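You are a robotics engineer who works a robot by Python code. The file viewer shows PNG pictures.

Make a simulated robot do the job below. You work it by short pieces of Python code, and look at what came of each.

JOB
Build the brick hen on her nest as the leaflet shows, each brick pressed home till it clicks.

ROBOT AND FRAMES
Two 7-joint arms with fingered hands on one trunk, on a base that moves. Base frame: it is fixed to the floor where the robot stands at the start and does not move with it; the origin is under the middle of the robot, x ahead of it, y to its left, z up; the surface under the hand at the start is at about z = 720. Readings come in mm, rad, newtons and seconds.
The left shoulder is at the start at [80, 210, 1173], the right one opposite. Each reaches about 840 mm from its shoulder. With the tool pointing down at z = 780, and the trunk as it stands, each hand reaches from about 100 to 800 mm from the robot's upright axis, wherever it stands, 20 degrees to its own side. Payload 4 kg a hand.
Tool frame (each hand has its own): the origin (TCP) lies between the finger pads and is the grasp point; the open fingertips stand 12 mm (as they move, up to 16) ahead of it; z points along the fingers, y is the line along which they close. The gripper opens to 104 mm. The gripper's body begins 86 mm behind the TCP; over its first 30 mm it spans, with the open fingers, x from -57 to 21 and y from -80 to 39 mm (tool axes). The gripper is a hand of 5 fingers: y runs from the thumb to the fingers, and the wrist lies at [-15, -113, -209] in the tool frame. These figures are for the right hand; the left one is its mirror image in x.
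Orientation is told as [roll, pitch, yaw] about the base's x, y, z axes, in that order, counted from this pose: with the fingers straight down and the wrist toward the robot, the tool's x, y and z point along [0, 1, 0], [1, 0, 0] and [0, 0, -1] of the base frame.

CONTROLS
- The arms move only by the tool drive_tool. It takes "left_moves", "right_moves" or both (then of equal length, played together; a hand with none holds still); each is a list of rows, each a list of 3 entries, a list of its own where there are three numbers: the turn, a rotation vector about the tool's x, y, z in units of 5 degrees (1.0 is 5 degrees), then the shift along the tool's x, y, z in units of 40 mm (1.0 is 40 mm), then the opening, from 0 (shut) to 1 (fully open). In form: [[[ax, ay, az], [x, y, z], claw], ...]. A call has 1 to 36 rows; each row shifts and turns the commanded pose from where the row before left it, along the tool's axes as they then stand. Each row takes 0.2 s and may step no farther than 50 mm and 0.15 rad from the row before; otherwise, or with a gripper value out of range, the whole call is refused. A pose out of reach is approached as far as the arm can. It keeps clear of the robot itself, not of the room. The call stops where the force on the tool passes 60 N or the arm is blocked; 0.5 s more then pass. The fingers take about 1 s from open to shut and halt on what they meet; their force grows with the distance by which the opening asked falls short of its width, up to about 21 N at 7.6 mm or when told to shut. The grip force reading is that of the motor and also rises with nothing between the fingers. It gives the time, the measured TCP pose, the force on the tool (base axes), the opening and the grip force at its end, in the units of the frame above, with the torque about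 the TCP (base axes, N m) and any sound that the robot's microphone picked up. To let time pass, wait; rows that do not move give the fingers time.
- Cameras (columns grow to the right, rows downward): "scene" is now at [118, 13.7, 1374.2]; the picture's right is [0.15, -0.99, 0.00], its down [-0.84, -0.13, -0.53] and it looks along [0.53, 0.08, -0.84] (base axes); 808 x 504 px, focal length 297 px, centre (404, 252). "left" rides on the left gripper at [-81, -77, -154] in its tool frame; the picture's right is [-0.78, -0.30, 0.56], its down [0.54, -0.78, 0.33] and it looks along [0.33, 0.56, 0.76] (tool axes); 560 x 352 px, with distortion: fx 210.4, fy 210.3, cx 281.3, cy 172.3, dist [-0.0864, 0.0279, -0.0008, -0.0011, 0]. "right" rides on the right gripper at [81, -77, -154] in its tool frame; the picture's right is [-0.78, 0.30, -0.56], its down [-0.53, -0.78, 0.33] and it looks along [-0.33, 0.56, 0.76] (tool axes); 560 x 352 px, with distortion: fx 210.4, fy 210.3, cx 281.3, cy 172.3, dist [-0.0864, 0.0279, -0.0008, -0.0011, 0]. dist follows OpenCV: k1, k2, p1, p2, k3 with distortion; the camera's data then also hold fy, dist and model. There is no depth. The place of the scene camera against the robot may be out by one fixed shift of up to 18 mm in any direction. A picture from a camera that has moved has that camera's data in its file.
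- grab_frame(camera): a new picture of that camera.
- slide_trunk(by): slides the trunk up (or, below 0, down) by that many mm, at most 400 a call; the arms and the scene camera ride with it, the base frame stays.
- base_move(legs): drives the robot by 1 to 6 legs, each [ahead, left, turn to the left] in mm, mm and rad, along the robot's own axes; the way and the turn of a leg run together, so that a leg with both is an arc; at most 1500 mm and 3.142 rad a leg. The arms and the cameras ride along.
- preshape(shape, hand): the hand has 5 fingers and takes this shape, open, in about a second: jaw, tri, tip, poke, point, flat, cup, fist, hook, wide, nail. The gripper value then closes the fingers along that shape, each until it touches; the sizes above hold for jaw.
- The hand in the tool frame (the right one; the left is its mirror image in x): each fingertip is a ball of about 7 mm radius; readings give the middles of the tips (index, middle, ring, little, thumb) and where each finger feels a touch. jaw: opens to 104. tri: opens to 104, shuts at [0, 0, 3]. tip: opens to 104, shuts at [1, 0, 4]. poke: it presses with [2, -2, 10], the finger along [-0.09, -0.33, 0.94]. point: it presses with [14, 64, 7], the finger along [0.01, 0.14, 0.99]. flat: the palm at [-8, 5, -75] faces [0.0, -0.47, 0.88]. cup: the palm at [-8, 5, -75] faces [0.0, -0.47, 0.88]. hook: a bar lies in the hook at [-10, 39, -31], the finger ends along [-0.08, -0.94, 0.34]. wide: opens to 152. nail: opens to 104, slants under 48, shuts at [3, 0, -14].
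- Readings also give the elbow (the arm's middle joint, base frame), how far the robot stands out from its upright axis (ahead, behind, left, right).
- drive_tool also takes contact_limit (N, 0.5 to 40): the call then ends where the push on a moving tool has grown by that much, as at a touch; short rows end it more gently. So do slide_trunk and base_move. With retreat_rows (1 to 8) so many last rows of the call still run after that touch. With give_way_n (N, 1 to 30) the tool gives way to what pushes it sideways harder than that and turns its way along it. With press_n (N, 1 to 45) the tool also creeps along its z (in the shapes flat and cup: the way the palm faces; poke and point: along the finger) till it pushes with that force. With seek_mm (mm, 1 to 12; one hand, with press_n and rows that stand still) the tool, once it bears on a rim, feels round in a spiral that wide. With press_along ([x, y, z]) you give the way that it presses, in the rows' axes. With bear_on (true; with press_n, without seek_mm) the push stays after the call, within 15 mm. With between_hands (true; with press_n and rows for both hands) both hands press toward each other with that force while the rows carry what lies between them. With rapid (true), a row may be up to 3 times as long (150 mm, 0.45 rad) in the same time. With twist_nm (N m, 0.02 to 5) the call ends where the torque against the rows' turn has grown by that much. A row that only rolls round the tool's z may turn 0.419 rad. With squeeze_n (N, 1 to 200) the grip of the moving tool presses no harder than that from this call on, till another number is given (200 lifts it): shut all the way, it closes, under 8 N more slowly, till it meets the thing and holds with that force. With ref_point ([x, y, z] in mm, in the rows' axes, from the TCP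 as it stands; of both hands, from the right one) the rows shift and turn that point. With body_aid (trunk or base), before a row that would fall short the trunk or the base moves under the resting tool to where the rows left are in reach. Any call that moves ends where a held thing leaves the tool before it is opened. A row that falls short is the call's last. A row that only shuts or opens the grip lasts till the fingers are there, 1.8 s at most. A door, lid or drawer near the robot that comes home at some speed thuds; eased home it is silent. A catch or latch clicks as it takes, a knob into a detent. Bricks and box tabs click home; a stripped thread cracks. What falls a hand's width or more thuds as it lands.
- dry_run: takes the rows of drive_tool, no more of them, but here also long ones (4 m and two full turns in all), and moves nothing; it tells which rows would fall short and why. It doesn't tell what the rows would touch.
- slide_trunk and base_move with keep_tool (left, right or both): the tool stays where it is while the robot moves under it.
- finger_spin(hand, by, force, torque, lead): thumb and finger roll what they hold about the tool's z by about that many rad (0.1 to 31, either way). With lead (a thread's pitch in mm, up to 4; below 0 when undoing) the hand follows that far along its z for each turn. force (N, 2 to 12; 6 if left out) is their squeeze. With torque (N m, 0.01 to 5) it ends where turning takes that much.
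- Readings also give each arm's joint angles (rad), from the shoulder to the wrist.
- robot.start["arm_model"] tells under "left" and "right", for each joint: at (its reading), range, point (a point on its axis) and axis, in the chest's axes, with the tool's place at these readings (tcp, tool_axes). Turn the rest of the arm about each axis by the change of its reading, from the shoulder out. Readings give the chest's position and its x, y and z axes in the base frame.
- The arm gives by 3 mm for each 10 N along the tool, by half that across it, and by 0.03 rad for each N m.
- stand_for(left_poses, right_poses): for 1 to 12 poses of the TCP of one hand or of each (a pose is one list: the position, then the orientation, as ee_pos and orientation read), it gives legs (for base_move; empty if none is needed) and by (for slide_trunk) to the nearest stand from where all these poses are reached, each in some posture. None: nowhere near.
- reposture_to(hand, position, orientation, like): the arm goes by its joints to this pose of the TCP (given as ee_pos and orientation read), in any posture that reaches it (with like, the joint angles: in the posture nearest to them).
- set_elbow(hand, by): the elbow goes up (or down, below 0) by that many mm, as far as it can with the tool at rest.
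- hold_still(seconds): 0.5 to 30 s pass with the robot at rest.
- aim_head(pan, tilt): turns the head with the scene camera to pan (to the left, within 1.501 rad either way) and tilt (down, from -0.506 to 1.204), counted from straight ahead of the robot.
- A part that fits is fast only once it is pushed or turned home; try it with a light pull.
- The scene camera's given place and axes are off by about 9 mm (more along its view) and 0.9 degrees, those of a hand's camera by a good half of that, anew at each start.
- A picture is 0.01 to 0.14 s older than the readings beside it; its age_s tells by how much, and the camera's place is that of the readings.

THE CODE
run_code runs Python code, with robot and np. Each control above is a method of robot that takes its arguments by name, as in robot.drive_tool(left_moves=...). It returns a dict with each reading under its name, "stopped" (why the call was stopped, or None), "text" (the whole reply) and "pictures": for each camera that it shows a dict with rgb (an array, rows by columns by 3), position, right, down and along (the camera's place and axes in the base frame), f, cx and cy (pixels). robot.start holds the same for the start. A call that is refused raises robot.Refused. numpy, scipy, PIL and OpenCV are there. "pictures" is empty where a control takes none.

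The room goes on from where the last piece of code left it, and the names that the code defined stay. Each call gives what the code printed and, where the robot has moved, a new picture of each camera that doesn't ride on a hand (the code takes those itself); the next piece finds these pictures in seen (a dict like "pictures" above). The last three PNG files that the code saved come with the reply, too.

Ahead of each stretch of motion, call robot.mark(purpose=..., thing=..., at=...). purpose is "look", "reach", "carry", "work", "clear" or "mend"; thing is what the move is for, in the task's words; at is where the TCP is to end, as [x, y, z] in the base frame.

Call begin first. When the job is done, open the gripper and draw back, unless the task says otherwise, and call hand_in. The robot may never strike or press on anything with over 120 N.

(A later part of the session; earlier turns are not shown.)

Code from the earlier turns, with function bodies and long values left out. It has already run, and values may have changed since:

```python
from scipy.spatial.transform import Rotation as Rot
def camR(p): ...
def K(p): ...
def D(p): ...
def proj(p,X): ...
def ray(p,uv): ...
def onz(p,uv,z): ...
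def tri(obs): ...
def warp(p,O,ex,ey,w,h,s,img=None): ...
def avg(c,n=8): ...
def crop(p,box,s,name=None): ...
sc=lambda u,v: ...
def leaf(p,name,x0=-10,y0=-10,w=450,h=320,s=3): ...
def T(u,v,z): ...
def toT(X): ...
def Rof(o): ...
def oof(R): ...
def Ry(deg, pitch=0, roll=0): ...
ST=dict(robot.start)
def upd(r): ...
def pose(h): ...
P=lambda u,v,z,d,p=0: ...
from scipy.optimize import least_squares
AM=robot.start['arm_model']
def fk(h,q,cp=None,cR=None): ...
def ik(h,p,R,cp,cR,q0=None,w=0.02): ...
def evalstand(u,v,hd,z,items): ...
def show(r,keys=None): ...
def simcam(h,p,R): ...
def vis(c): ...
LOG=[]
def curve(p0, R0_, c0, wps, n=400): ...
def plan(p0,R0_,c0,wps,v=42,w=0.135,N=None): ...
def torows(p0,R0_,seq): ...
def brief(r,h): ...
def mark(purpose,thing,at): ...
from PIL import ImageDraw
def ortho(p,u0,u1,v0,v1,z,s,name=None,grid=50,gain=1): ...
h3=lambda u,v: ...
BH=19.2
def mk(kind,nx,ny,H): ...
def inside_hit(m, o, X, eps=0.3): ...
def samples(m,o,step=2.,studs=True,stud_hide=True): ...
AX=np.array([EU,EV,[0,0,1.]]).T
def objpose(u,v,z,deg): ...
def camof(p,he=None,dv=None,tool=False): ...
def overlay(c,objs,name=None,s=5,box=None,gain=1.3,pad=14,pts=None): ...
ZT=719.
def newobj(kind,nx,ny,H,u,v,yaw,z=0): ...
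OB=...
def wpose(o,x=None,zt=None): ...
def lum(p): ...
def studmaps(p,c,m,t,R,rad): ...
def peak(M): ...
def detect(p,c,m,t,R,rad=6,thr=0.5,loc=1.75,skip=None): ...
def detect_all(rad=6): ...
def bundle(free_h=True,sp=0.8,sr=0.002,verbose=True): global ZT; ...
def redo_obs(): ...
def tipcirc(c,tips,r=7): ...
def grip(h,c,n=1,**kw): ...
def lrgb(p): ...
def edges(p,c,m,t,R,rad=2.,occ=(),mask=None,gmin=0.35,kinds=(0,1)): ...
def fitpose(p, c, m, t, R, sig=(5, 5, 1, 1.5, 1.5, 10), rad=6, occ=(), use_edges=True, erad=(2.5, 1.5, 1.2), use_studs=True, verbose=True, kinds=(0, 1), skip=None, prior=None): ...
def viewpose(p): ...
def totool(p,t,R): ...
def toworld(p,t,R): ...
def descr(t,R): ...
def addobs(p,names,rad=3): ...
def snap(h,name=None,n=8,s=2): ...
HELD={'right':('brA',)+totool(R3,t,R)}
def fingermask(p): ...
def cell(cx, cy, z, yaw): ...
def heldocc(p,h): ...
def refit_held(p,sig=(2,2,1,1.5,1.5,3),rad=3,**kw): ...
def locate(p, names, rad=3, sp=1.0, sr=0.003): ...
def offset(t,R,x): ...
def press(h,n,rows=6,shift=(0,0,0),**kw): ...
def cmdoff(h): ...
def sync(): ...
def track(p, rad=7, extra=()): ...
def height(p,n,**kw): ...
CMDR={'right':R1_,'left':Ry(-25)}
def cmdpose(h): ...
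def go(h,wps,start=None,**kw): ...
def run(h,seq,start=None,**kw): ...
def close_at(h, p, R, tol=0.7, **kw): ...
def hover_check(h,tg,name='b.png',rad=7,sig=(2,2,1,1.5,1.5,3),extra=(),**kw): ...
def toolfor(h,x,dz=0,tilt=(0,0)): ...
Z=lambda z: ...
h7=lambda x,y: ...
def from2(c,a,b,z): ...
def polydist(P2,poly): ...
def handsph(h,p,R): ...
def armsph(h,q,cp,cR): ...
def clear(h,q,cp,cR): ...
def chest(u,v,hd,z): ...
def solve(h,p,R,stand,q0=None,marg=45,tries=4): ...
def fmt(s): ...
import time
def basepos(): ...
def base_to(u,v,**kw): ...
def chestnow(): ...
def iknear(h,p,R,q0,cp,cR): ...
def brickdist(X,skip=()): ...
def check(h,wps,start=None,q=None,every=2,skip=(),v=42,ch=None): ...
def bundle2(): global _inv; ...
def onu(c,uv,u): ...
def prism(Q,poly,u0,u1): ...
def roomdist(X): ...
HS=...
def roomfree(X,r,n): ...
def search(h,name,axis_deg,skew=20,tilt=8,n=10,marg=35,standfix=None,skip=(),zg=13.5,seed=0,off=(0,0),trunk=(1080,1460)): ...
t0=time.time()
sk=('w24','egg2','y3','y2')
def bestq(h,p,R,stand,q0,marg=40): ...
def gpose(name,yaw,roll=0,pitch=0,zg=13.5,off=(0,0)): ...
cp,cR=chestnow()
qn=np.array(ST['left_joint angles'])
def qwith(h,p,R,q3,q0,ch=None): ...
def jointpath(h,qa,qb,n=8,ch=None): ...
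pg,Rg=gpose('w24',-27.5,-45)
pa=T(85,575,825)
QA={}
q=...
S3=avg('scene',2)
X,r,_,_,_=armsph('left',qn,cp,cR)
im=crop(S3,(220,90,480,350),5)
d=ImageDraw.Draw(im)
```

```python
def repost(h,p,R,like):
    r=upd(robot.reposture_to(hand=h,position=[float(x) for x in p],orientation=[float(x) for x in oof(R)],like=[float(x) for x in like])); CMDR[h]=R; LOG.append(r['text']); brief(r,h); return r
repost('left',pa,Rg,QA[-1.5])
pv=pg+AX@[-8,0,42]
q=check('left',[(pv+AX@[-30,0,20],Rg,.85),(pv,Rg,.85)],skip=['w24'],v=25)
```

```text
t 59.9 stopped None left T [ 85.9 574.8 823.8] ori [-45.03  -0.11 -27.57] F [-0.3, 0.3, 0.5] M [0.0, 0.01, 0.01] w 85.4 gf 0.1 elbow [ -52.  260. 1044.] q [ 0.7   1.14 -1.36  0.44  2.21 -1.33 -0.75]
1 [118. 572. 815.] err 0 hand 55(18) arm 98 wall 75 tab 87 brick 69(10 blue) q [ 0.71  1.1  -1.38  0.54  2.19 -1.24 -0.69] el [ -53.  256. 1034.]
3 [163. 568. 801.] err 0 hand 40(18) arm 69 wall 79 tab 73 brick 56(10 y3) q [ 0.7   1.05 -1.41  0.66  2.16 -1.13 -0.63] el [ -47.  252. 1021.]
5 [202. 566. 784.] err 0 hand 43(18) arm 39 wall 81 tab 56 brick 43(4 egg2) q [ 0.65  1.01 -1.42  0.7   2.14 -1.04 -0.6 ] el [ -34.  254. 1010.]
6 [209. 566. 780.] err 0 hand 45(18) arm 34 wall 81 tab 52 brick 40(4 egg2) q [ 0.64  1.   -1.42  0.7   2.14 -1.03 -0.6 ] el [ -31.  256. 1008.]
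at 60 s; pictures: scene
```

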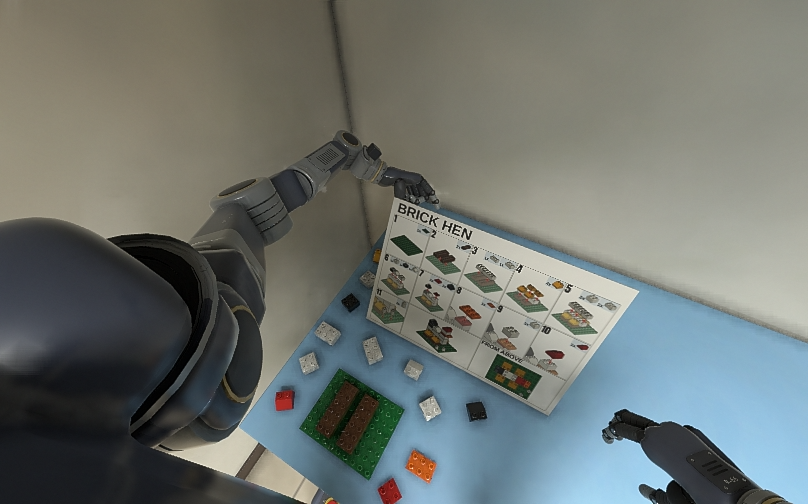

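```python
go('left',[(pv+AX@[-30,0,20],Rg,.8),(pv,Rg,.8)],v=25)
L4=snap('left'); addobs(L4,['w24','y4','egg2','y3'],rad=3); bundle2()
for n in ('egg1','egg2'): OB[n]['x'][3]=0
overlay(camof(L4),[(OB[n]['m'],wpose(OB[n])) for n in ['w24','y4','egg2']],'b.png',s=6,pad=50,gain=1.6,pts=tipcirc(camof(L4,tool=True),L4['tips'][[0,1,4]]))
pg,Rg=gpose('w24',OB['w24']['x'][3]-90,-45)
check('left',[(pg,Rg,.8)],skip=['w24'],v=20)
```

```text
t 61.7 stopped None left T [209.7 565.  780.5] ori [-45.03  -0.11 -27.57] F [-0.4, 0.3, 0.6] M [-0.02, 0.02, -0.02] w 85.4 gf 0.2 elbow [ -34.  252. 1010.] q [ 0.65  1.   -1.44  0.72  2.16 -1.01 -0.6 ]
   > left joints allow a turn about the tool's z of: [0.349, -2.094]
   err [ 1.1 -0.7  0.6] [-0.03 -0.03  0.13]
{'w24': 8, 'y4': 2, 'egg2': 0, 'y3': 1}
left [-5.96  5.85 -5.07] [-0.33  0.12 -0.05] sd [0.81 0.85 1.26] [0.11 0.12 0.11]
right [1.   3.41 0.3 ] [ 0.3   0.52 -0.2 ] sd [0.45 0.47 1.29] [0.08 0.08 0.08]
ZT 722.76 sd 1.28 dz plate/thin [-0. -0.] [0. 0.]
0 left 107 med 0.13 [ 0.4  0.  -0.1] [-0.03 -0.07 -0.03]
1 right 69 med 0.09 [ 0.7 -0.2 -0.1] [-0.13  0.   -0.02]
2 left 110 med 0.07 [-0.2  0.2  0.1] [-0.01  0.05  0.08]
3 right 28 med 0.07 [-0.2 -0.  -0.1] [ 0.01  0.03 -0.04]
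4 left 15 med 0.05 [ 0.1 -0.  -0. ] [ 0.01 -0.01 -0.02]
5 right 42 med 0.07 [-0.1  0.2 -0.6] [ 0.   -0.07  0.06]
6 right 20 med 0.08 [-0.  -0.1 -0.6] [ 0.03 -0.03  0.06]
7 right 45 med 0.07 [-0.6 -0.2  0.7] [ 0.03 -0.03 -0.08]
13 right 14 med 0.11 [ 0.5 -0.2  0.4] [-0.02  0.07  0.  ]
21 right 16 med 0.10 [-0.4  0.3  0.2] [0.05 0.   0.03]
22 left 11 med 0.05 [ 0.2  0.2 -0. ] [ 0.01  0.   -0.02]
23 left 11 med 0.05 [-0.3 -0.1  0. ] [-0.    0.01  0.03]
{'blk': [32.1, 315.1, 0.0, -18.8], 'brA0': [424.2, 98.9, 0.0, -19.6], 'brB0': [513.9, 225.1, 0.0, 69.8], 'bsl': [380.0, 242.2, 0.0, 125.5], 'egg1': [525.9, 39.3, 0.0, -563650.7], 'egg2': [157.4, 553.8, 0.0, 468469.8], 'orange': [326.3, 112.7, 0.0, 1.5], 'plate0': [171.1, 112.4, 0.0, 0.2], 'redp': [296.7, 52.9, 0.0, -30.3], 'rsl': [41.3, 74.6, 0.0, -53.6], 'w22a': [299.8, 202.3, 0.0, -34.3], 'w22b': [36.8, 153.5, 0.0, -29.7], 'w22c': [34.7, 390.3, 0.0, -11.2], 'w22d': [519.4, 98.6, 0.0, -5.5], 'w23a': [140.3, 243.0, 0.0, -39.1], 'w23b': [31.5, 225.8, 0.0, -1.9], 'w24': [218.7, 564.8, 0.0, 62.4], 'wsl': [237.5, 252.3, 0.0, 90.6], 'y1': [24.1, 464.1, 0.0, -73.9], 'y2': [37.7, 533.5, 0.0, 96.2], 'y3': [105.9, 564.5, 0.0, 21.7], 'y4': [296.2, 548.8, 0.0, -1.4]}
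1 [214. 565. 758.] err 0 hand 55(4) arm 26 wall 81 tab 31 brick 22(4 egg2) q [ 0.59  0.98 -1.42  0.61  2.18 -1.02 -0.67] el [ -19.  260. 1003.]
3 [217. 566. 738.] err 0 hand 52(4) arm 19 wall 81 tab 11 brick 12(5 egg2) q [ 0.53  0.95 -1.39  0.52  2.21 -1.03 -0.74] el [ -5. 265. 997.]
at 62 s; pictures: scene, b.png
```

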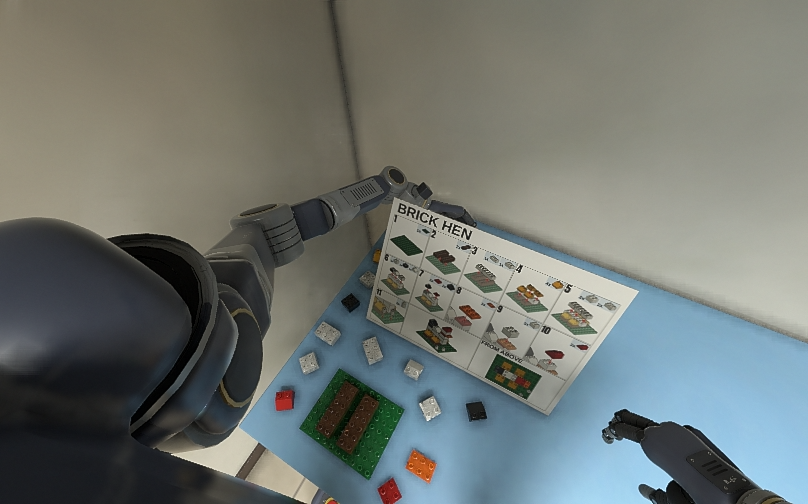

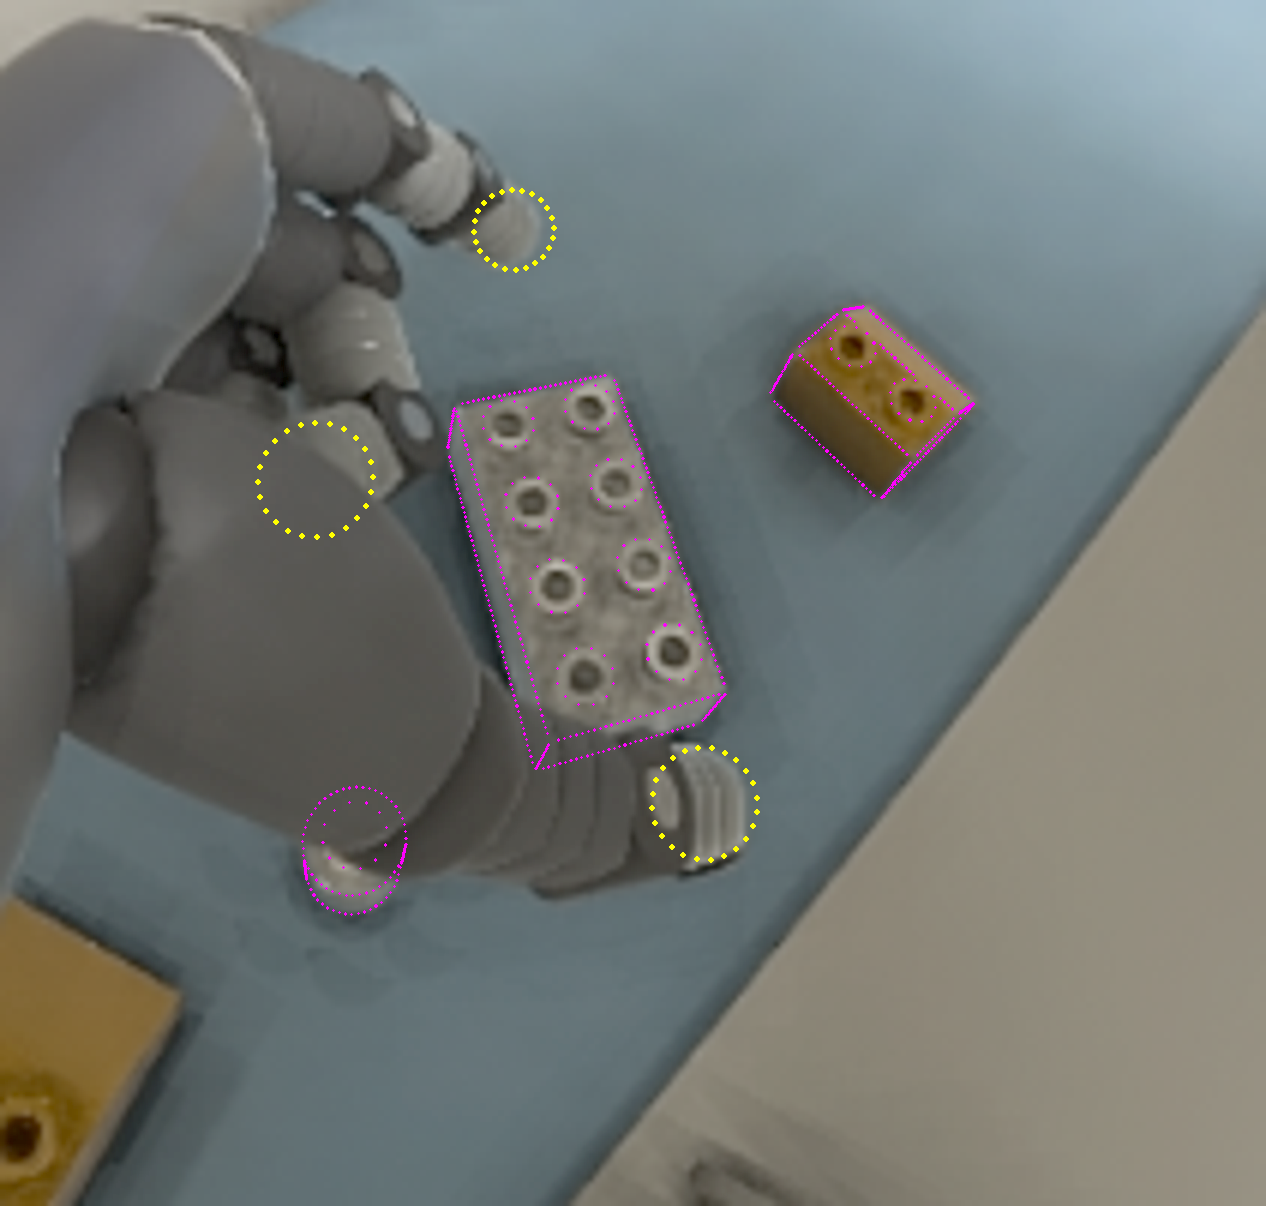

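```python
pg,Rg=gpose('w24',OB['w24']['x'][3]-90,-45,zg=12.8); pg=pg+Rg[:,1]*0.8
go('left',[(pg+[0,0,18],Rg,.78),(pg,Rg,.76)],v=14,start=viewpose(L4),contact_limit=5)
grip('left',0.0)
OB['w24']['held']=True
L5=snap('left'); t,R=fitpose(L5,camof(L5),OB['w24']['m'],*wpose(OB['w24']),sig=(4,3,1.5,3,1.5,5),rad=5); HELD['left']=('w24',)+totool(L5,t,R); print(descr(t,R),HELD['left'][1].round(2))
overlay(camof(L5),[(OB['w24']['m'],(t,R))]+[(OB[n]['m'],wpose(OB[n])) for n in ['y4','egg2']],'b.png',s=6,pad=50,gain=1.6)
```

```text
t 64.5 stopped None left T [217.2 567.4 736.2] ori [-45.09  -0.17 -27.46] F [-0.1, -0.7, 0.0] M [0.0, 0.06, 0.01] w 79.3 gf 0.0 elbow [ -1. 264. 995.] q [ 0.53  0.95 -1.37  0.52  2.18 -1.03 -0.74]
   > left joints allow a turn about the tool's z of: [0.175, -1.92]
   err [-0.1  0.9 -1.5] [-0.2  -0.09  0.04]
t 66.0 stopped None left T [217.2 567.4 736.2] ori [-44.98  -0.11 -27.46] F [0.6, 0.2, -0.4] M [-0.05, -0.02, 0.01] w 55.9 gf 21.0 elbow [ -1. 264. 995.] q [ 0.53  0.95 -1.37  0.52  2.18 -1.03 -0.74]
   > left_touch: [[0.0, 30.5, 4.6], -, -, -, [0.2, -33.3, 3.8]]
   > left joints allow a turn about the tool's z of: [0.175, -1.92]
   tips [[0.2, 34.8, 4.3], [8.5, -4.6, -51.6], [24.4, -7.1, -59.2], [35.6, -8.1, -66.0], [0.2, -36.5, 2.7]]
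  fit: studs 8 med 0.07 edges 147 med 0.16 d [ 2.2 -0.5 -2.4] [ 0.3 -0.1 -0.3] sd [0.33 0.21 0.51] [0.44 0.49 0.22]
T [220.2 566.6 720.4] rpy [ 0.26 -0.07 62.15] [ 9.08  0.57 13.3 ]
at 66 s; pictures: scene, b.png
```

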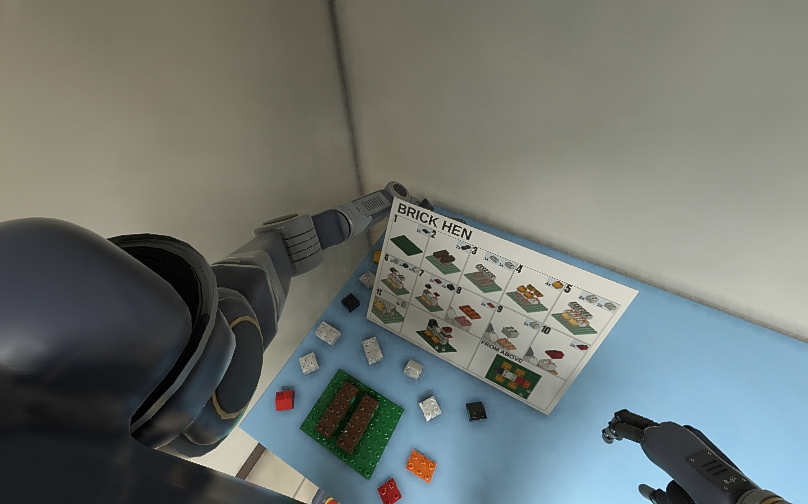

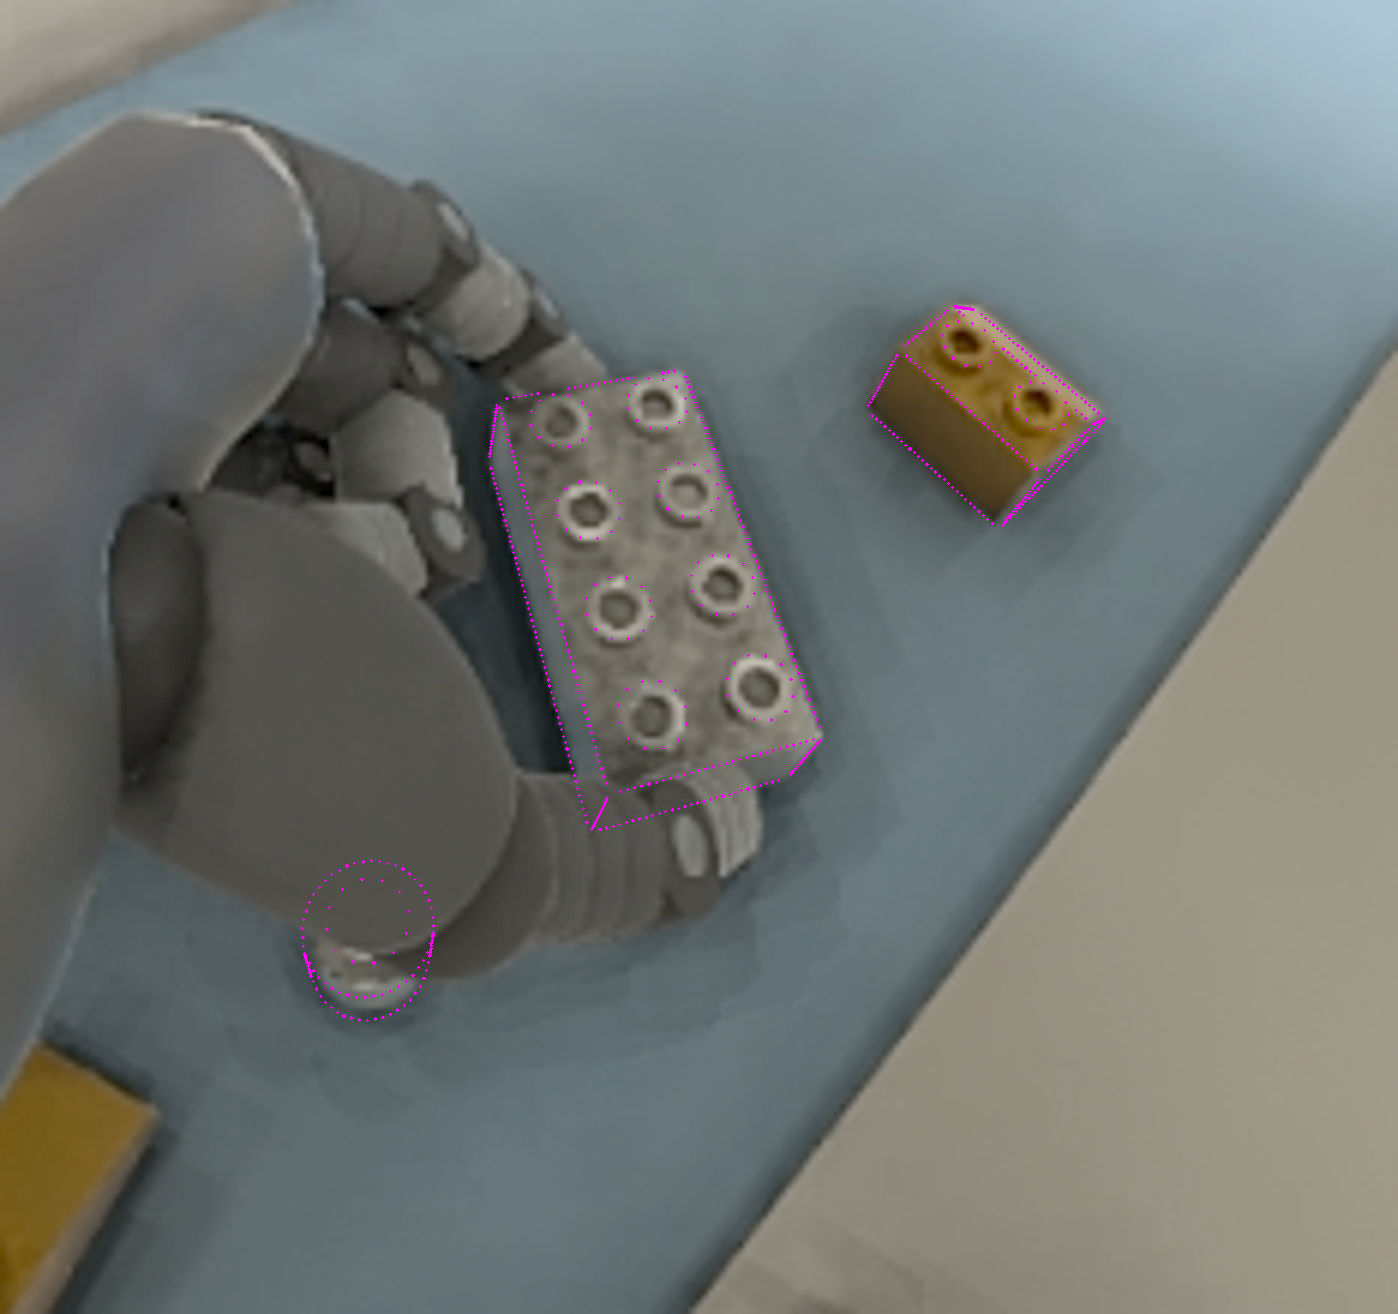

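```python
def qsol(h,p,R,stand,seeds):
    cp,cR=chest(*stand); rg=np.array(AM[h]['range']); lo,hi=rg[:,0]+.01,rg[:,1]-.01; nh=len(HS); best=None
    def f(q):
        X,r,a,b,pts=armsph(h,q,cp,cR); d1,d2,d3=roomfree(X,r,nh); H=lambda z:np.maximum(0,z)
        return np.r_[(a-p)/2,Rot.from_matrix(R.T@b).as_rotvec()*100,H(30-d1[nh:])/10,H(40-d2[nh:])/10,H(60-d3[nh-2:])/10,2*H(lo+.3-q),2*H(q-hi+.3),0.05*(q-[0,.3,0,1.5,0,-1.2,0])]
    for q0 in seeds:
        s=least_squares(f,np.clip(q0,lo+1e-3,hi-1e-3),bounds=(lo,hi),max_nfev=40)
        if best is None or s.cost<best.cost: best=s
    q=best.x; X,r,a,b,pts=armsph(h,q,cp,cR); d1,d2,d3=roomfree(X,r,nh)
    return q,'err %.0f/%.1f leaf %.0f wall %.0f lim %.2f q %s el %s'%(np.linalg.norm(a-p),np.degrees(Rot.from_matrix(R.T@b).magnitude()),d1.min(),d2.min(),np.minimum(q-rg[:,0],rg[:,1]-q).min(),q.round(2),toT(pts[3]).round())
SE=[np.array([0,0,0,1.8,0.3,-1.2,-.3]),np.array([1.2,.6,-1.2,1.8,1,-1.4,-1.5]),np.array([-.8,-.5,1.2,1.8,1,-1.4,-1.5])]
items=[('w24 place',195,114,765,-90,-45),('w24 hover',195,114,830,-90,-45),('2x3 place',139,114,765,0,0),('2x3 hover',139,114,830,0,0),('yel',195,82,765,-90,0),('yel hover',147,146,830,-90,0),('w23a',140,243,738,-39,0)]
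for st in [(344,-16,0,1173),(344,-16,0,1260),(344,-16,0,1380),(344,-100,0,1173),(344,-170,0,1220)]:
    print(st)
    for n,u,v,z,yaw,roll in items: print('  ',n,qsol('left',T(u,v,z),Ry(yaw,0,roll),st,SE)[1])
```

```text
(344, -16, 0, 1173)
   w24 place err 0/0.0 leaf 62 wall 100 lim 0.31 q [-1.37 -0.68  0.92  1.78  1.45 -1.7  -0.89] el [-56.   9. 948.]
   w24 hover err 0/0.0 leaf 93 wall 70 lim 0.31 q [-1.46 -0.81  1.03  1.97  1.62 -1.7  -0.72] el [-86.  23. 973.]
   2x3 place err 0/0.0 leaf 148 wall 290 lim 0.10 q [ 1.62 -1.06  0.34  2.3   0.92 -1.52 -1.99] el [ 404.   85. 1042.]
   2x3 hover err 0/0.0 leaf 180 wall 290 lim 0.06 q [ 1.67 -1.1   0.46  2.51  1.01 -1.7  -1.93] el [ 407.  100. 1052.]
   yel err 0/0.0 leaf 192 wall 248 lim 0.24 q [ 0.32 -0.91  0.21  2.3   0.74 -1.72 -2.06] el [ 217. -170. 1004.]
   yel hover err 0/0.0 leaf 167 wall 179 lim 0.21 q [-0.58 -0.81  0.88  2.35  1.25 -1.7  -1.48] el [  23. -133.  976.]
   w23a err 0/0.0 leaf 33 wall 223 lim 0.45 q [ 0.05 -0.61  0.33  2.12  0.76 -1.22 -1.13] el [ 151. -121.  937.]
(344, -16, 0, 1260)
   w24 place err 0/0.0 leaf 62 wall 151 lim 0.31 q [-1.25 -0.49  0.87  1.47  1.23 -1.7  -1.14] el [  -5.    2. 1001.]
   w24 hover err 0/0.0 leaf 93 wall 112 lim 0.31 q [-1.34 -0.63  0.9   1.71  1.4  -1.7  -0.95] el [ -44.    6. 1026.]
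   2x3 place err 0/0.0 leaf 148 wall 290 lim 0.21 q [ 1.58 -0.94  0.27  1.99  0.88 -1.34 -2.09] el [ 388.   72. 1099.]
   2x3 hover err 0/0.0 leaf 180 wall 290 lim 0.12 q [ 1.61 -1.03  0.32  2.22  0.9  -1.47 -2.02] el [ 401.   81. 1123.]
   yel err 0/0.0 leaf 192 wall 248 lim 0.31 q [ 0.17 -0.85  0.19  1.99  0.76 -1.45 -2.1 ] el [ 179. -169. 1076.]
   yel hover err 0/0.0 leaf 167 wall 200 lim 0.31 q [-0.19 -0.66  0.54  2.11  0.95 -1.7  -1.81] el [ 107. -130. 1033.]
   w23a err 0/0.0 leaf 33 wall 223 lim 0.58 q [ 0.07 -0.57  0.27  1.82  0.8  -1.01 -1.31] el [ 153. -112. 1018.]
(344, -16, 0, 1380)
   w24 place err 0/0.0 leaf 62 wall 248 lim 0.28 q [-0.38 -0.03  0.59  0.89  0.51 -1.73 -1.67] el [ 135.   37. 1081.]
   w24 hover err 0/0.0 leaf 93 wall 194 lim 0.31 q [-1.17 -0.34  0.9   1.24  1.05 -1.7  -1.32] el [  38.    7. 1101.]
   2x3 place err 0/0.0 leaf 148 wall 290 lim 0.30 q [ 0.7  -0.85  0.18  1.5   1.34 -0.59 -1.93] el [ 291. -115. 1196.]
   2x3 hover err 0/0.0 leaf 180 wall 290 lim 0.30 q [ 1.54 -0.85  0.24  1.78  0.89 -1.23 -2.15] el [ 372.   62. 1197.]
   yel err 0/0.0 leaf 192 wall 248 lim 0.46 q [-0.23 -0.69  0.21  1.5   0.96 -1.03 -2.11] el [  92. -138. 1162.]
   yel hover err 0/0.0 leaf 167 wall 200 lim 0.57 q [-0.15 -0.57  0.43  1.69  0.86 -1.43 -2.05] el [ 116. -111. 1137.]
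   w23a err 0/0.0 leaf 33 wall 223 lim 0.75 q [ 0.07 -0.4   0.26  1.31  0.98 -0.78 -1.65] el [ 149.  -70. 1112.]
(344, -100, 0, 1173)
   w24 place err 0/0.0 leaf 62 wall 96 lim 0.31 q [ 1.32  0.69 -1.85  1.54  1.6  -1.7  -0.88] el [-60.  11. 946.]
   w24 hover err 0/0.0 leaf 93 wall 69 lim 0.31 q [ 1.29  0.83 -1.81  1.72  1.76 -1.7  -0.72] el [-87.  24. 975.]
   2x3 place err 0/0.0 leaf 148 wall 290 lim 0.10 q [ 0.45 -1.05  0.    2.33  0.42 -0.73 -0.69] el [ 253. -262. 1042.]
   2x3 hover err 0/0.0 leaf 180 wall 290 lim 0.01 q [ 0.47 -1.11  0.    2.55  0.36 -0.89 -0.62] el [ 261. -267. 1057.]
   yel err 0/0.0 leaf 192 wall 248 lim 0.33 q [-0.2  -0.59  0.36  2.2   0.85 -1.68 -1.61] el [ 106. -200.  935.]
   yel hover err 0/0.0 leaf 167 wall 129 lim 0.31 q [-1.13 -0.65  1.24  2.16  1.28 -1.7  -1.26] el [ -27. -116.  939.]
   w23a err 0/0.0 leaf 33 wall 223 lim 0.61 q [ 0.07 -0.27  0.26  1.96  0.61 -1.34 -1.02] el [ 146. -117.  889.]
(344, -170, 0, 1220)
   w24 place err 0/0.0 leaf 62 wall 128 lim 0.31 q [ 0.94  0.67 -1.56  1.13  1.59 -1.7  -1.05] el [-28.   5. 986.]
   w24 hover err 0/0.0 leaf 93 wall 96 lim 0.31 q [ 1.    0.81 -1.64  1.34  1.75 -1.7  -0.89] el [ -60.   12. 1015.]
   2x3 place err 0/0.0 leaf 148 wall 290 lim 0.45 q [-0.   -0.7   0.05  2.11  0.06 -0.76 -0.05] el [ 135. -298. 1004.]
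   2x3 hover err 0/0.0 leaf 180 wall 290 lim 0.24 q [ 0.01 -0.7   0.05  2.32  0.07 -0.98 -0.06] el [ 137. -298. 1004.]
   yel err 0/0.0 leaf 192 wall 248 lim 0.35 q [-0.3  -0.33  0.43  1.91  0.78 -1.66 -1.63] el [ 108. -201.  942.]
   yel hover err 0/0.0 leaf 167 wall 154 lim 0.31 q [-1.45 -0.48  1.49  1.86  1.14 -1.7  -1.36] el [  -2. -125.  955.]
   w23a err 0/0.0 leaf 33 wall 223 lim 0.77 q [ 0.13 -0.05  0.16  1.64  0.56 -1.24 -1.06] el [ 142. -123.  922.]
at 66 s; pictures: none, as the robot has not moved
```

```python
TGT=(6,4,BH,0)
print(HELD['left'][2].round(2))
p0,R0_=pose('left')
w_out=[(p0+AX@[-3,0,55],R0_,None),(T(120,575,815),R0_,None),(T(30,570,850),Ry(-27,0,-28),None),(T(5,500,865),Ry(-30,0,-15),None)]
q=check('left',w_out,skip=['w24'],v=30)
st=(344,-165,0,1173); dB=AX@[0,-149,0]
# the brick's x runs along the pinch, thumb to finger
p1,R1_=toolfor('left',cell(*TGT),18); print(descr(p1,R1_),(AX.T@R1_).round(2))
w_in=[(T(20,240,880),Ry(-50,0,-25),None),(p1+AX@[-30,15,70],R1_,None),(p1,R1_,None)]
q2=check('left',w_in,start=(w_out[-1][0]+dB,w_out[-1][1]),q=q,ch=chest(*st),skip=['w24'])
```

```text
[[-0.    0.7  -0.71]
 [ 1.    0.01  0.  ]
 [ 0.01 -0.71 -0.7 ]]
1 [207. 568. 774.] err 0 hand 50(18) arm 33 wall 79 tab 47 brick 33(4 egg2) q [ 0.62  0.99 -1.41  0.65  2.15 -1.03 -0.63] el [ -26.  258. 1007.]
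3 [162. 572. 805.] err 0 hand 42(18) arm 69 wall 75 tab 77 brick 60(10 y3) q [ 0.69  1.06 -1.4   0.64  2.16 -1.14 -0.63] el [ -45.  255. 1024.]
5 [107. 574. 821.] err 0 hand 56(18) arm 105 wall 75 tab 96 brick 74(10 blue) q [ 0.73  1.12 -1.39  0.58  2.16 -1.23 -0.68] el [ -60.  252. 1040.]
7 [ 55. 568. 841.] err 0 hand 64(18) arm 140 wall 59 tab 121 brick 98(2 blue) q [ 0.89  1.19 -1.45  0.76  2.06 -1.17 -0.65] el [ -93.  226. 1060.]
9 [ 18. 529. 858.] err 0 hand 64(18) arm 163 wall 27 tab 139 brick 116(2 blue) q [ 1.12  1.24 -1.53  1.09  1.92 -1.08 -0.6 ] el [-129.  173. 1076.]
11 [  5. 500. 865.] err 0 hand 72(18) arm 164 wall 12 tab 147 brick 123(2 y2) q [ 1.25  1.27 -1.58  1.28  1.85 -1.04 -0.57] el [-144.  138. 1085.]
T [194.1 116.9 782.2] rpy [179.94  45.24  90.45] [[-0.01  1.    0.01]
 [ 0.7   0.01 -0.71]
 [-0.71  0.   -0.7 ]]
1 [ 17. 296. 871.] err 0 hand 57(3) arm 239 wall 9 tab 152 brick 128(2 blk) q [ 1.32  1.25 -1.58  1.33  1.94 -1.21 -0.71] el [-147.  -34. 1080.]
3 [ 49. 230. 872.] err 0 hand 87(12) arm 233 wall 9 tab 152 brick 131(2 w23b) q [ 1.36  1.23 -1.62  1.42  2.01 -1.39 -0.81] el [-147.  -46. 1074.]
5 [ 85. 191. 867.] err 0 hand 98(12) arm 188 wall 16 tab 146 brick 124(2 w23a) q [ 1.26  1.22 -1.67  1.42  2.05 -1.53 -0.86] el [-140.  -18. 1071.]
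7 [128. 160. 855.] err 0 hand 112(15) arm 124 wall 34 tab 130 brick 103(2 brA) q [ 1.11  1.17 -1.72  1.39  2.08 -1.62 -0.89] el [-122.   22. 1059.]
9 [170. 131. 822.] err 0 hand 77(17) arm 85 wall 56 tab 94 brick 70(2 brB) q [ 1.    1.08 -1.8   1.37  2.04 -1.61 -0.91] el [-100.   43. 1035.]
11 [194. 117. 782.] err 0 hand 68(17) arm 75 wall 70 tab 54 brick 27(10 brB) q [ 0.97  0.99 -1.85  1.35  1.98 -1.52 -0.94] el [ -86.   43. 1014.]
at 66 s; pictures: none, as the robot has not moved
```

```python
w_out=[(p0+AX@[-3,0,55],R0_,None),(T(120,575,815),R0_,None),(T(15,580,860),Ry(-27,0,-20),None)]
q=check('left',w_out,skip=['w24'],v=30,every=3)
st=(344,-190,0,1173); ch=chest(*st)
ph=p1+AX@[-6,4,45]
qb=np.array([1.,.9,-1.7,1.3,1.9,-1.6,-.9])
for q3 in (-1.7,-1.5,-1.3):
    qb=qwith('left',ph,R1_,q3,qb,ch); print(q3,qb.round(2),toT(fk('left',qb,*ch)[2][3]))
    if q3==-1.5: QB=qb.copy()
jointpath('left',q,QB,10,ch)
check('left',[(p1-[0,0,18],R1_,None)],start=(ph,R1_),q=QB,ch=ch,skip=['w24'])
```

```text
2 [185. 570. 796.] err 0 hand 42(18) arm 52 wall 77 tab 68 brick 53(4 egg2) q [ 0.67  1.03 -1.41  0.68  2.15 -1.08 -0.6 ] el [ -39.  255. 1017.]
5 [101. 576. 825.] err 0 hand 57(18) arm 108 wall 73 tab 102 brick 79(10 blue) q [ 0.75  1.13 -1.4   0.6   2.15 -1.22 -0.68] el [ -63.  251. 1044.]
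8 [ 24. 580. 856.] err 0 hand 72(18) arm 154 wall 52 tab 137 brick 113(2 blue) q [ 0.92  1.26 -1.47  0.83  1.97 -1.1  -0.64] el [-104.  222. 1080.]
9 [ 15. 580. 860.] err 0 hand 75(18) arm 159 wall 48 tab 141 brick 117(2 blue) q [ 0.94  1.27 -1.48  0.85  1.95 -1.09 -0.64] el [-108.  219. 1084.]
-1.7 [ 0.93  1.03 -1.7   1.34  2.   -1.64 -0.86] [ -84.5   29.6 1021.6]
-1.5 [ 0.93  0.87 -1.5   1.34  1.8  -1.79 -0.81] [-61.2  10.4 979.3]
-1.3 [ 0.9   0.73 -1.3   1.34  1.63 -1.93 -0.79] [-31.8  -2.3 947.1]
  0.10 [ 42. 378. 847.] hand 21 arm 170 wall 51 brick 90 el [-105.   41. 1073.]
  0.20 [ 68. 349. 836.] hand -13 arm 153 wall 54 brick 80 el [-102.   39. 1062.]
  0.30 [ 92. 320. 828.] hand -11 arm 137 wall 58 brick 77 el [ -98.   36. 1051.]
  0.40 [114. 290. 822.] hand -9 arm 122 wall 62 brick 70 el [ -94.   33. 1040.]
  0.50 [133. 260. 818.] hand 11 arm 109 wall 67 brick 61 el [ -89.   30. 1029.]
  0.60 [149. 231. 817.] hand 34 arm 99 wall 72 brick 59 el [ -84.   27. 1018.]
  0.70 [162. 202. 818.] hand 58 arm 92 wall 77 brick 62 el [ -79.   23. 1008.]
  0.80 [173. 174. 820.] hand 81 arm 88 wall 83 brick 57 el [-73.  19. 998.]
  0.90 [182. 146. 823.] hand 82 arm 89 wall 89 brick 60 el [-67.  15. 989.]
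  1.00 [188. 121. 827.] hand 86 arm 93 wall 95 brick 64 el [-61.  10. 979.]
1 [193. 118. 776.] err 0 hand 64(17) arm 71 wall 108 tab 48 brick 22(10 brB) q [ 0.91  0.81 -1.55  1.22  1.74 -1.73 -0.93] el [-48.   8. 966.]
2 [194. 117. 764.] err 0 hand 59(17) arm 66 wall 111 tab 36 brick 13(10 brB) q [ 0.9   0.79 -1.56  1.19  1.73 -1.71 -0.96] el [-45.   8. 963.]
at 66 s; pictures: none, as the robot has not moved
```

```python
w_out=[(p0+AX@[-3,0,55],R0_,None),(T(120,575,815),R0_,None),(T(0,580,860),Ry(-27,0,-15),None)]
q=check('left',w_out,skip=['w24'],v=30,every=9)
st=(370,-205,0,1173); ch=chest(*st); dB=AX@[26,-189,0]
w_in=[(T(25,255,875),Ry(-35,0,-25),None),(p1+AX@[-30,15,60],R1_,None),(p1,R1_,None)]
q2=check('left',w_in,start=(w_out[-1][0]+dB,w_out[-1][1]),q=q,ch=ch,skip=['w24'],every=1)
```

```text
8 [ 30. 579. 849.] err 0 hand 66(18) arm 148 wall 54 tab 130 brick 106(2 blue) q [ 0.92  1.24 -1.48  0.83  1.97 -1.09 -0.64] el [-102.  222. 1075.]
10 [  0. 580. 860.] err 0 hand 73(18) arm 163 wall 41 tab 142 brick 118(2 blue) q [ 0.98  1.29 -1.51  0.91  1.9  -1.04 -0.64] el [-115.  211. 1089.]
0 [ 26. 370. 862.] err 0 hand 29(3) arm 193 wall 60 tab 144 brick 120(2 w22c) q [ 1.03  1.28 -1.51  0.97  1.91 -1.07 -0.64] el [ -96.    6. 1087.]
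1 [ 29. 332. 865.] err 0 hand 29(3) arm 215 wall 49 tab 146 brick 123(2 w22c) q [ 1.14  1.26 -1.53  1.09  1.93 -1.12 -0.64] el [-107.  -23. 1082.]
2 [ 38. 290. 867.] err 0 hand 51(3) arm 235 wall 41 tab 148 brick 124(2 blk) q [ 1.25  1.24 -1.55  1.21  1.95 -1.17 -0.65] el [-115.  -53. 1076.]
3 [ 50. 254. 867.] err 0 hand 77(3) arm 246 wall 38 tab 147 brick 126(2 blk) q [ 1.32  1.22 -1.58  1.3   1.97 -1.22 -0.66] el [-118.  -75. 1071.]
4 [ 60. 236. 866.] err 0 hand 82(12) arm 236 wall 40 tab 145 brick 126(2 w23b) q [ 1.29  1.22 -1.58  1.27  2.01 -1.33 -0.73] el [-116.  -65. 1071.]
5 [ 71. 219. 864.] err 0 hand 81(12) arm 221 wall 43 tab 142 brick 120(2 w23a) q [ 1.24  1.22 -1.59  1.24  2.04 -1.42 -0.79] el [-113.  -53. 1071.]
6 [ 85. 202. 861.] err 0 hand 85(12) arm 201 wall 47 tab 139 brick 116(2 w23a) q [ 1.2   1.21 -1.61  1.22  2.06 -1.5  -0.84] el [-109.  -40. 1070.]
7 [103. 186. 856.] err 0 hand 94(12) arm 176 wall 53 tab 134 brick 111(2 w23a) q [ 1.14  1.2  -1.63  1.21  2.07 -1.57 -0.88] el [-102.  -26. 1066.]
8 [119. 172. 851.] err 0 hand 101(12) arm 148 wall 62 tab 129 brick 102(2 brA) q [ 1.07  1.19 -1.65  1.19  2.08 -1.63 -0.93] el [ -94.   -8. 1063.]
9 [132. 161. 845.] err 0 hand 106(15) arm 118 wall 74 tab 120 brick 94(2 brA) q [ 0.99  1.17 -1.67  1.14  2.09 -1.7  -0.98] el [ -82.   11. 1059.]
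10 [143. 152. 839.] err 0 hand 82(17) arm 89 wall 88 tab 111 brick 86(2 brB) q [ 0.9   1.15 -1.68  1.09  2.09 -1.76 -1.04] el [ -68.   30. 1054.]
11 [168. 134. 819.] err 0 hand 75(17) arm 82 wall 94 tab 91 brick 67(2 brB) q [ 0.9   1.1  -1.72  1.15  2.06 -1.71 -1.02] el [ -62.   27. 1040.]
12 [187. 121. 795.] err 0 hand 71(17) arm 78 wall 100 tab 67 brick 40(10 brB) q [ 0.9   1.04 -1.76  1.17  2.03 -1.64 -1.02] el [ -56.   24. 1026.]
13 [194. 117. 782.] err 0 hand 68(17) arm 75 wall 105 tab 54 brick 27(10 brB) q [ 0.89  1.02 -1.77  1.15  2.01 -1.62 -1.03] el [ -51.   24. 1020.]
at 66 s; pictures: none, as the robot has not moved
```

```python
mark('carry','white 2x4 brick (step 3)',toolfor('left',cell(*TGT))[0])
w_out[-1]=(T(-4,580,860),Ry(-27,0,-15),None)
go('left',w_out,v=30)
assert ST['left_width']>50
base_to(370,-205)
p0,R0_=pose('left'); print(toT(p0))
q2=check('left',w_in,skip=['w24'],every=3)
```

```text
t 69.2 stopped None left T [ -4.  579.4 860.3] ori [-14.84   0.11 -27.  ] F [0.5, 0.5, -0.6] M [0.0, -0.03, -0.04] w 54.4 gf 20.9 elbow [-118.  210. 1098.] q [ 0.99  1.31 -1.54  0.92  1.94 -1.03 -0.64]
   > left_touch: [[0.0, 31.2, 4.3], -, -, -, [-0.2, -32.5, 2.6]]
   > left joints allow a turn about the tool's z of: [0.698, -2.618]
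   err [ 0.  -0.6  0.3] [ 0.11  0.16 -0.03]
base (array([ 371.7, -204.4]), np.float64(0.1027024933426943)) stopped None
t 71.4 stopped None left T [ 21.2 388.7 861.5] ori [-14.9    0.23 -26.71] F [0.3, -0.4, 0.3] M [0.01, 0.01, 0.01] w 54.4 gf 21.8 elbow [ -90.   17. 1096.] q [ 0.99  1.31 -1.54  0.92  1.93 -1.03 -0.64]
   > left_touch: [[-0.7, 31.8, 3.6], -, -, -, [0.2, -31.6, 3.1]]
t 71.4 stopped None right T [608.9  74.  850.5] ori [ 0.23  0.17 45.02] F [0.0, 0.4, 0.6] M [0.02, 0.0, 0.02] w 50.8 gf 0.0 elbow [ 539. -178.  879.] q [ 0.61 -0.15  0.14  2.3   0.74 -2.   -1.16]
   > left_touch: [[-0.7, 31.8, 3.6], -, -, -, [0.2, -31.6, 3.1]]
[ 21.2 388.7 861.5]
2 [ 36. 289. 868.] err 0 hand 53(3) arm 238 wall 38 tab 148 brick 124(2 blk) q [ 1.25  1.26 -1.58  1.22  1.98 -1.15 -0.65] el [-118.  -54. 1083.]
5 [ 71. 219. 864.] err 0 hand 81(12) arm 221 wall 40 tab 142 brick 120(2 w23a) q [ 1.24  1.24 -1.62  1.24  2.07 -1.4  -0.8 ] el [-116.  -52. 1077.]
8 [119. 172. 851.] err 0 hand 101(12) arm 147 wall 60 tab 129 brick 102(2 brA) q [ 1.07  1.2  -1.67  1.19  2.1  -1.62 -0.94] el [ -96.   -7. 1068.]
11 [168. 133. 819.] err 0 hand 75(17) arm 82 wall 92 tab 91 brick 67(2 brB) q [ 0.9   1.12 -1.74  1.15  2.09 -1.69 -1.03] el [ -64.   29. 1045.]
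13 [194. 117. 782.] err 0 hand 68(17) arm 75 wall 103 tab 54 brick 27(10 brB) q [ 0.88  1.04 -1.79  1.16  2.04 -1.6  -1.04] el [ -53.   26. 1024.]
at 71 s; pictures: scene
```

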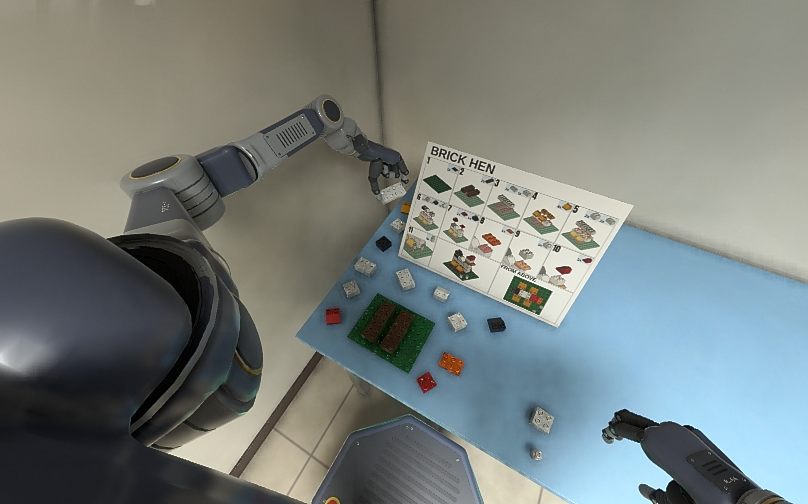

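```python
go('left',w_in)
L6=hover_check('left',TGT,rad=7.5,sig=(2,2,2,8,2,2))
```

```text
t 74.6 stopped None left T [194.4 116.7 780.6] ori [-45.15   0.   -88.99] F [-0.2, 1.0, -0.7] M [0.0, 0.01, -0.01] w 54.2 gf 20.9 elbow [ -52.   23. 1021.] q [ 0.89  1.03 -1.78  1.16  2.02 -1.6  -1.03]
   > left_touch: [[0.2, 31.0, 4.1], -, -, -, [0.1, -33.5, 3.0]]
   > left joints allow a turn about the tool's z of: [0.873, -3.84]
   err [ 0.4 -0.2 -1.6] [-0.34  0.09 -0.39]
  plate [178.21 116.13   0.    -0.42] moved [-0.45  2.34 -0.52] {'plate': 18, 'brA': 6, 'brB': 2} med 0.09 dv [ 0.  -0.1  2.3] [-0.02  0.    0.  ]
  fit: studs 8 med 0.11 edges 148 med 0.16 d [-0.2  0.3  0.2] [1.  0.9 0.2] sd [0.33 0.22 0.53] [0.44 0.5  0.23]
  held w24 in tool [ 9.13  0.33 12.99] world T [194.8 113.8 767.2] rpy [1.08 0.97 0.8 ]
  OFF target (u,v,z) [ 0.64 -2.22 18.88] rot [1.08 0.97 1.21]
at 75 s; pictures: scene, b.png
```

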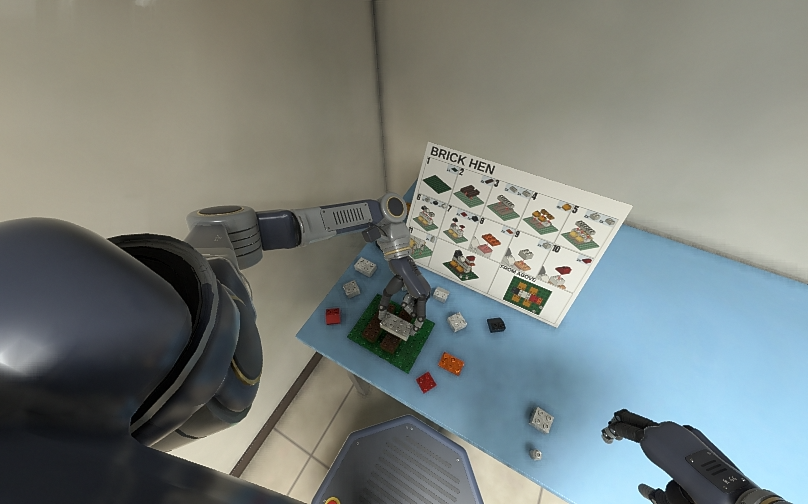

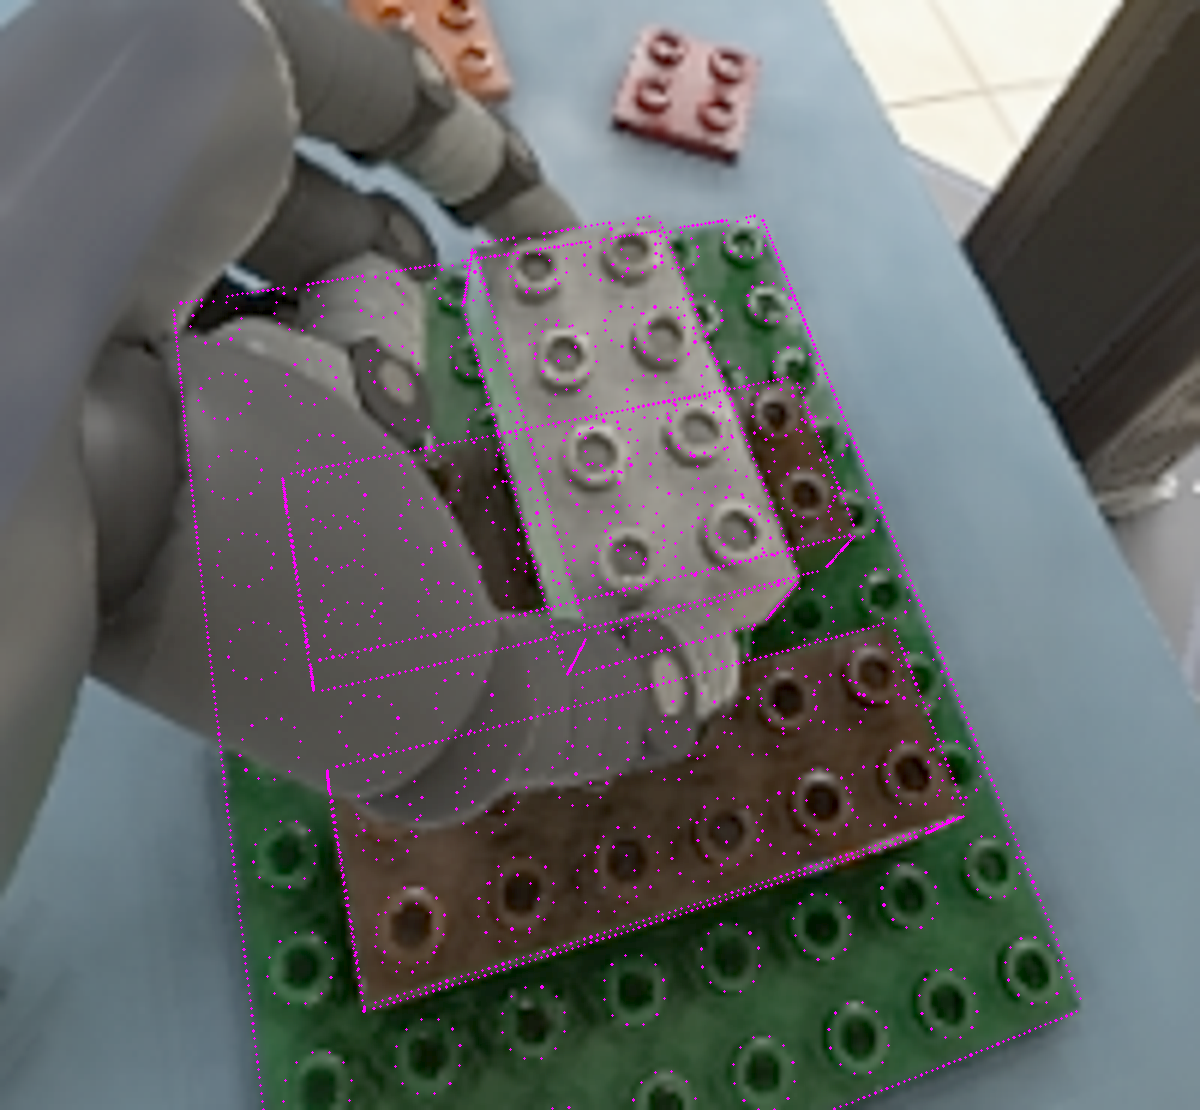

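```python
def lower(h,p,tg,dz=5.0,tilt=(0,0),v=9,**kw):
    p1,R1_=toolfor(h,cell(*tg),dz,tilt); vp=viewpose(p); d=vp[0][2]-p1[2]
    return go(h,[(p1+[0,0,d*0.75],R1_,None),(p1+[0,0,d*0.4],R1_,None),(p1,R1_,None)],v=v,start=vp,**kw)
lower('left',L6,TGT)
L7=hover_check('left',TGT,name=None,rad=3,sig=(1,1,.7,1.5,1,1))
```

```text
t 76.1 stopped None left T [193.1 121.2 767. ] ori [-46.52  -0.74 -90.37] F [0.4, 0.2, 0.7] M [0.0, 0.0, -0.01] w 54.2 gf 21.0 elbow [ -39.   35. 1014.] q [ 0.83  1.   -1.77  1.06  2.02 -1.63 -1.09]
   > left_touch: [[-0.1, 30.8, 3.8], -, -, -, [0.0, -34.1, 2.8]]
   > left joints allow a turn about the tool's z of: [0.698, -3.84]
   err [-0.6  2.1 -1.9] [ 0.28 -0.27 -0.03]
  plate [178.34 117.24   0.    -0.46] moved [ 0.13  1.1  -0.04] {'plate': 21, 'brA': 5, 'brB': 2} med 0.10 dv [-0.  -0.1  1.6] [ 0.01 -0.01  0.  ]
  fit: studs 8 med 0.07 edges 147 med 0.14 d [ 0.1 -0.1 -0.2] [-0.1  0.1 -0. ] sd [0.27 0.2  0.41] [0.42 0.43 0.22]
  held w24 in tool [ 9.2   0.39 13.21] world T [193.7 117.9 752.8] rpy [-0.35  0.28 -0.63]
  OFF target (u,v,z) [-0.69  0.77  4.48] rot [-0.35  0.28 -0.17]
at 76 s; pictures: scene
```

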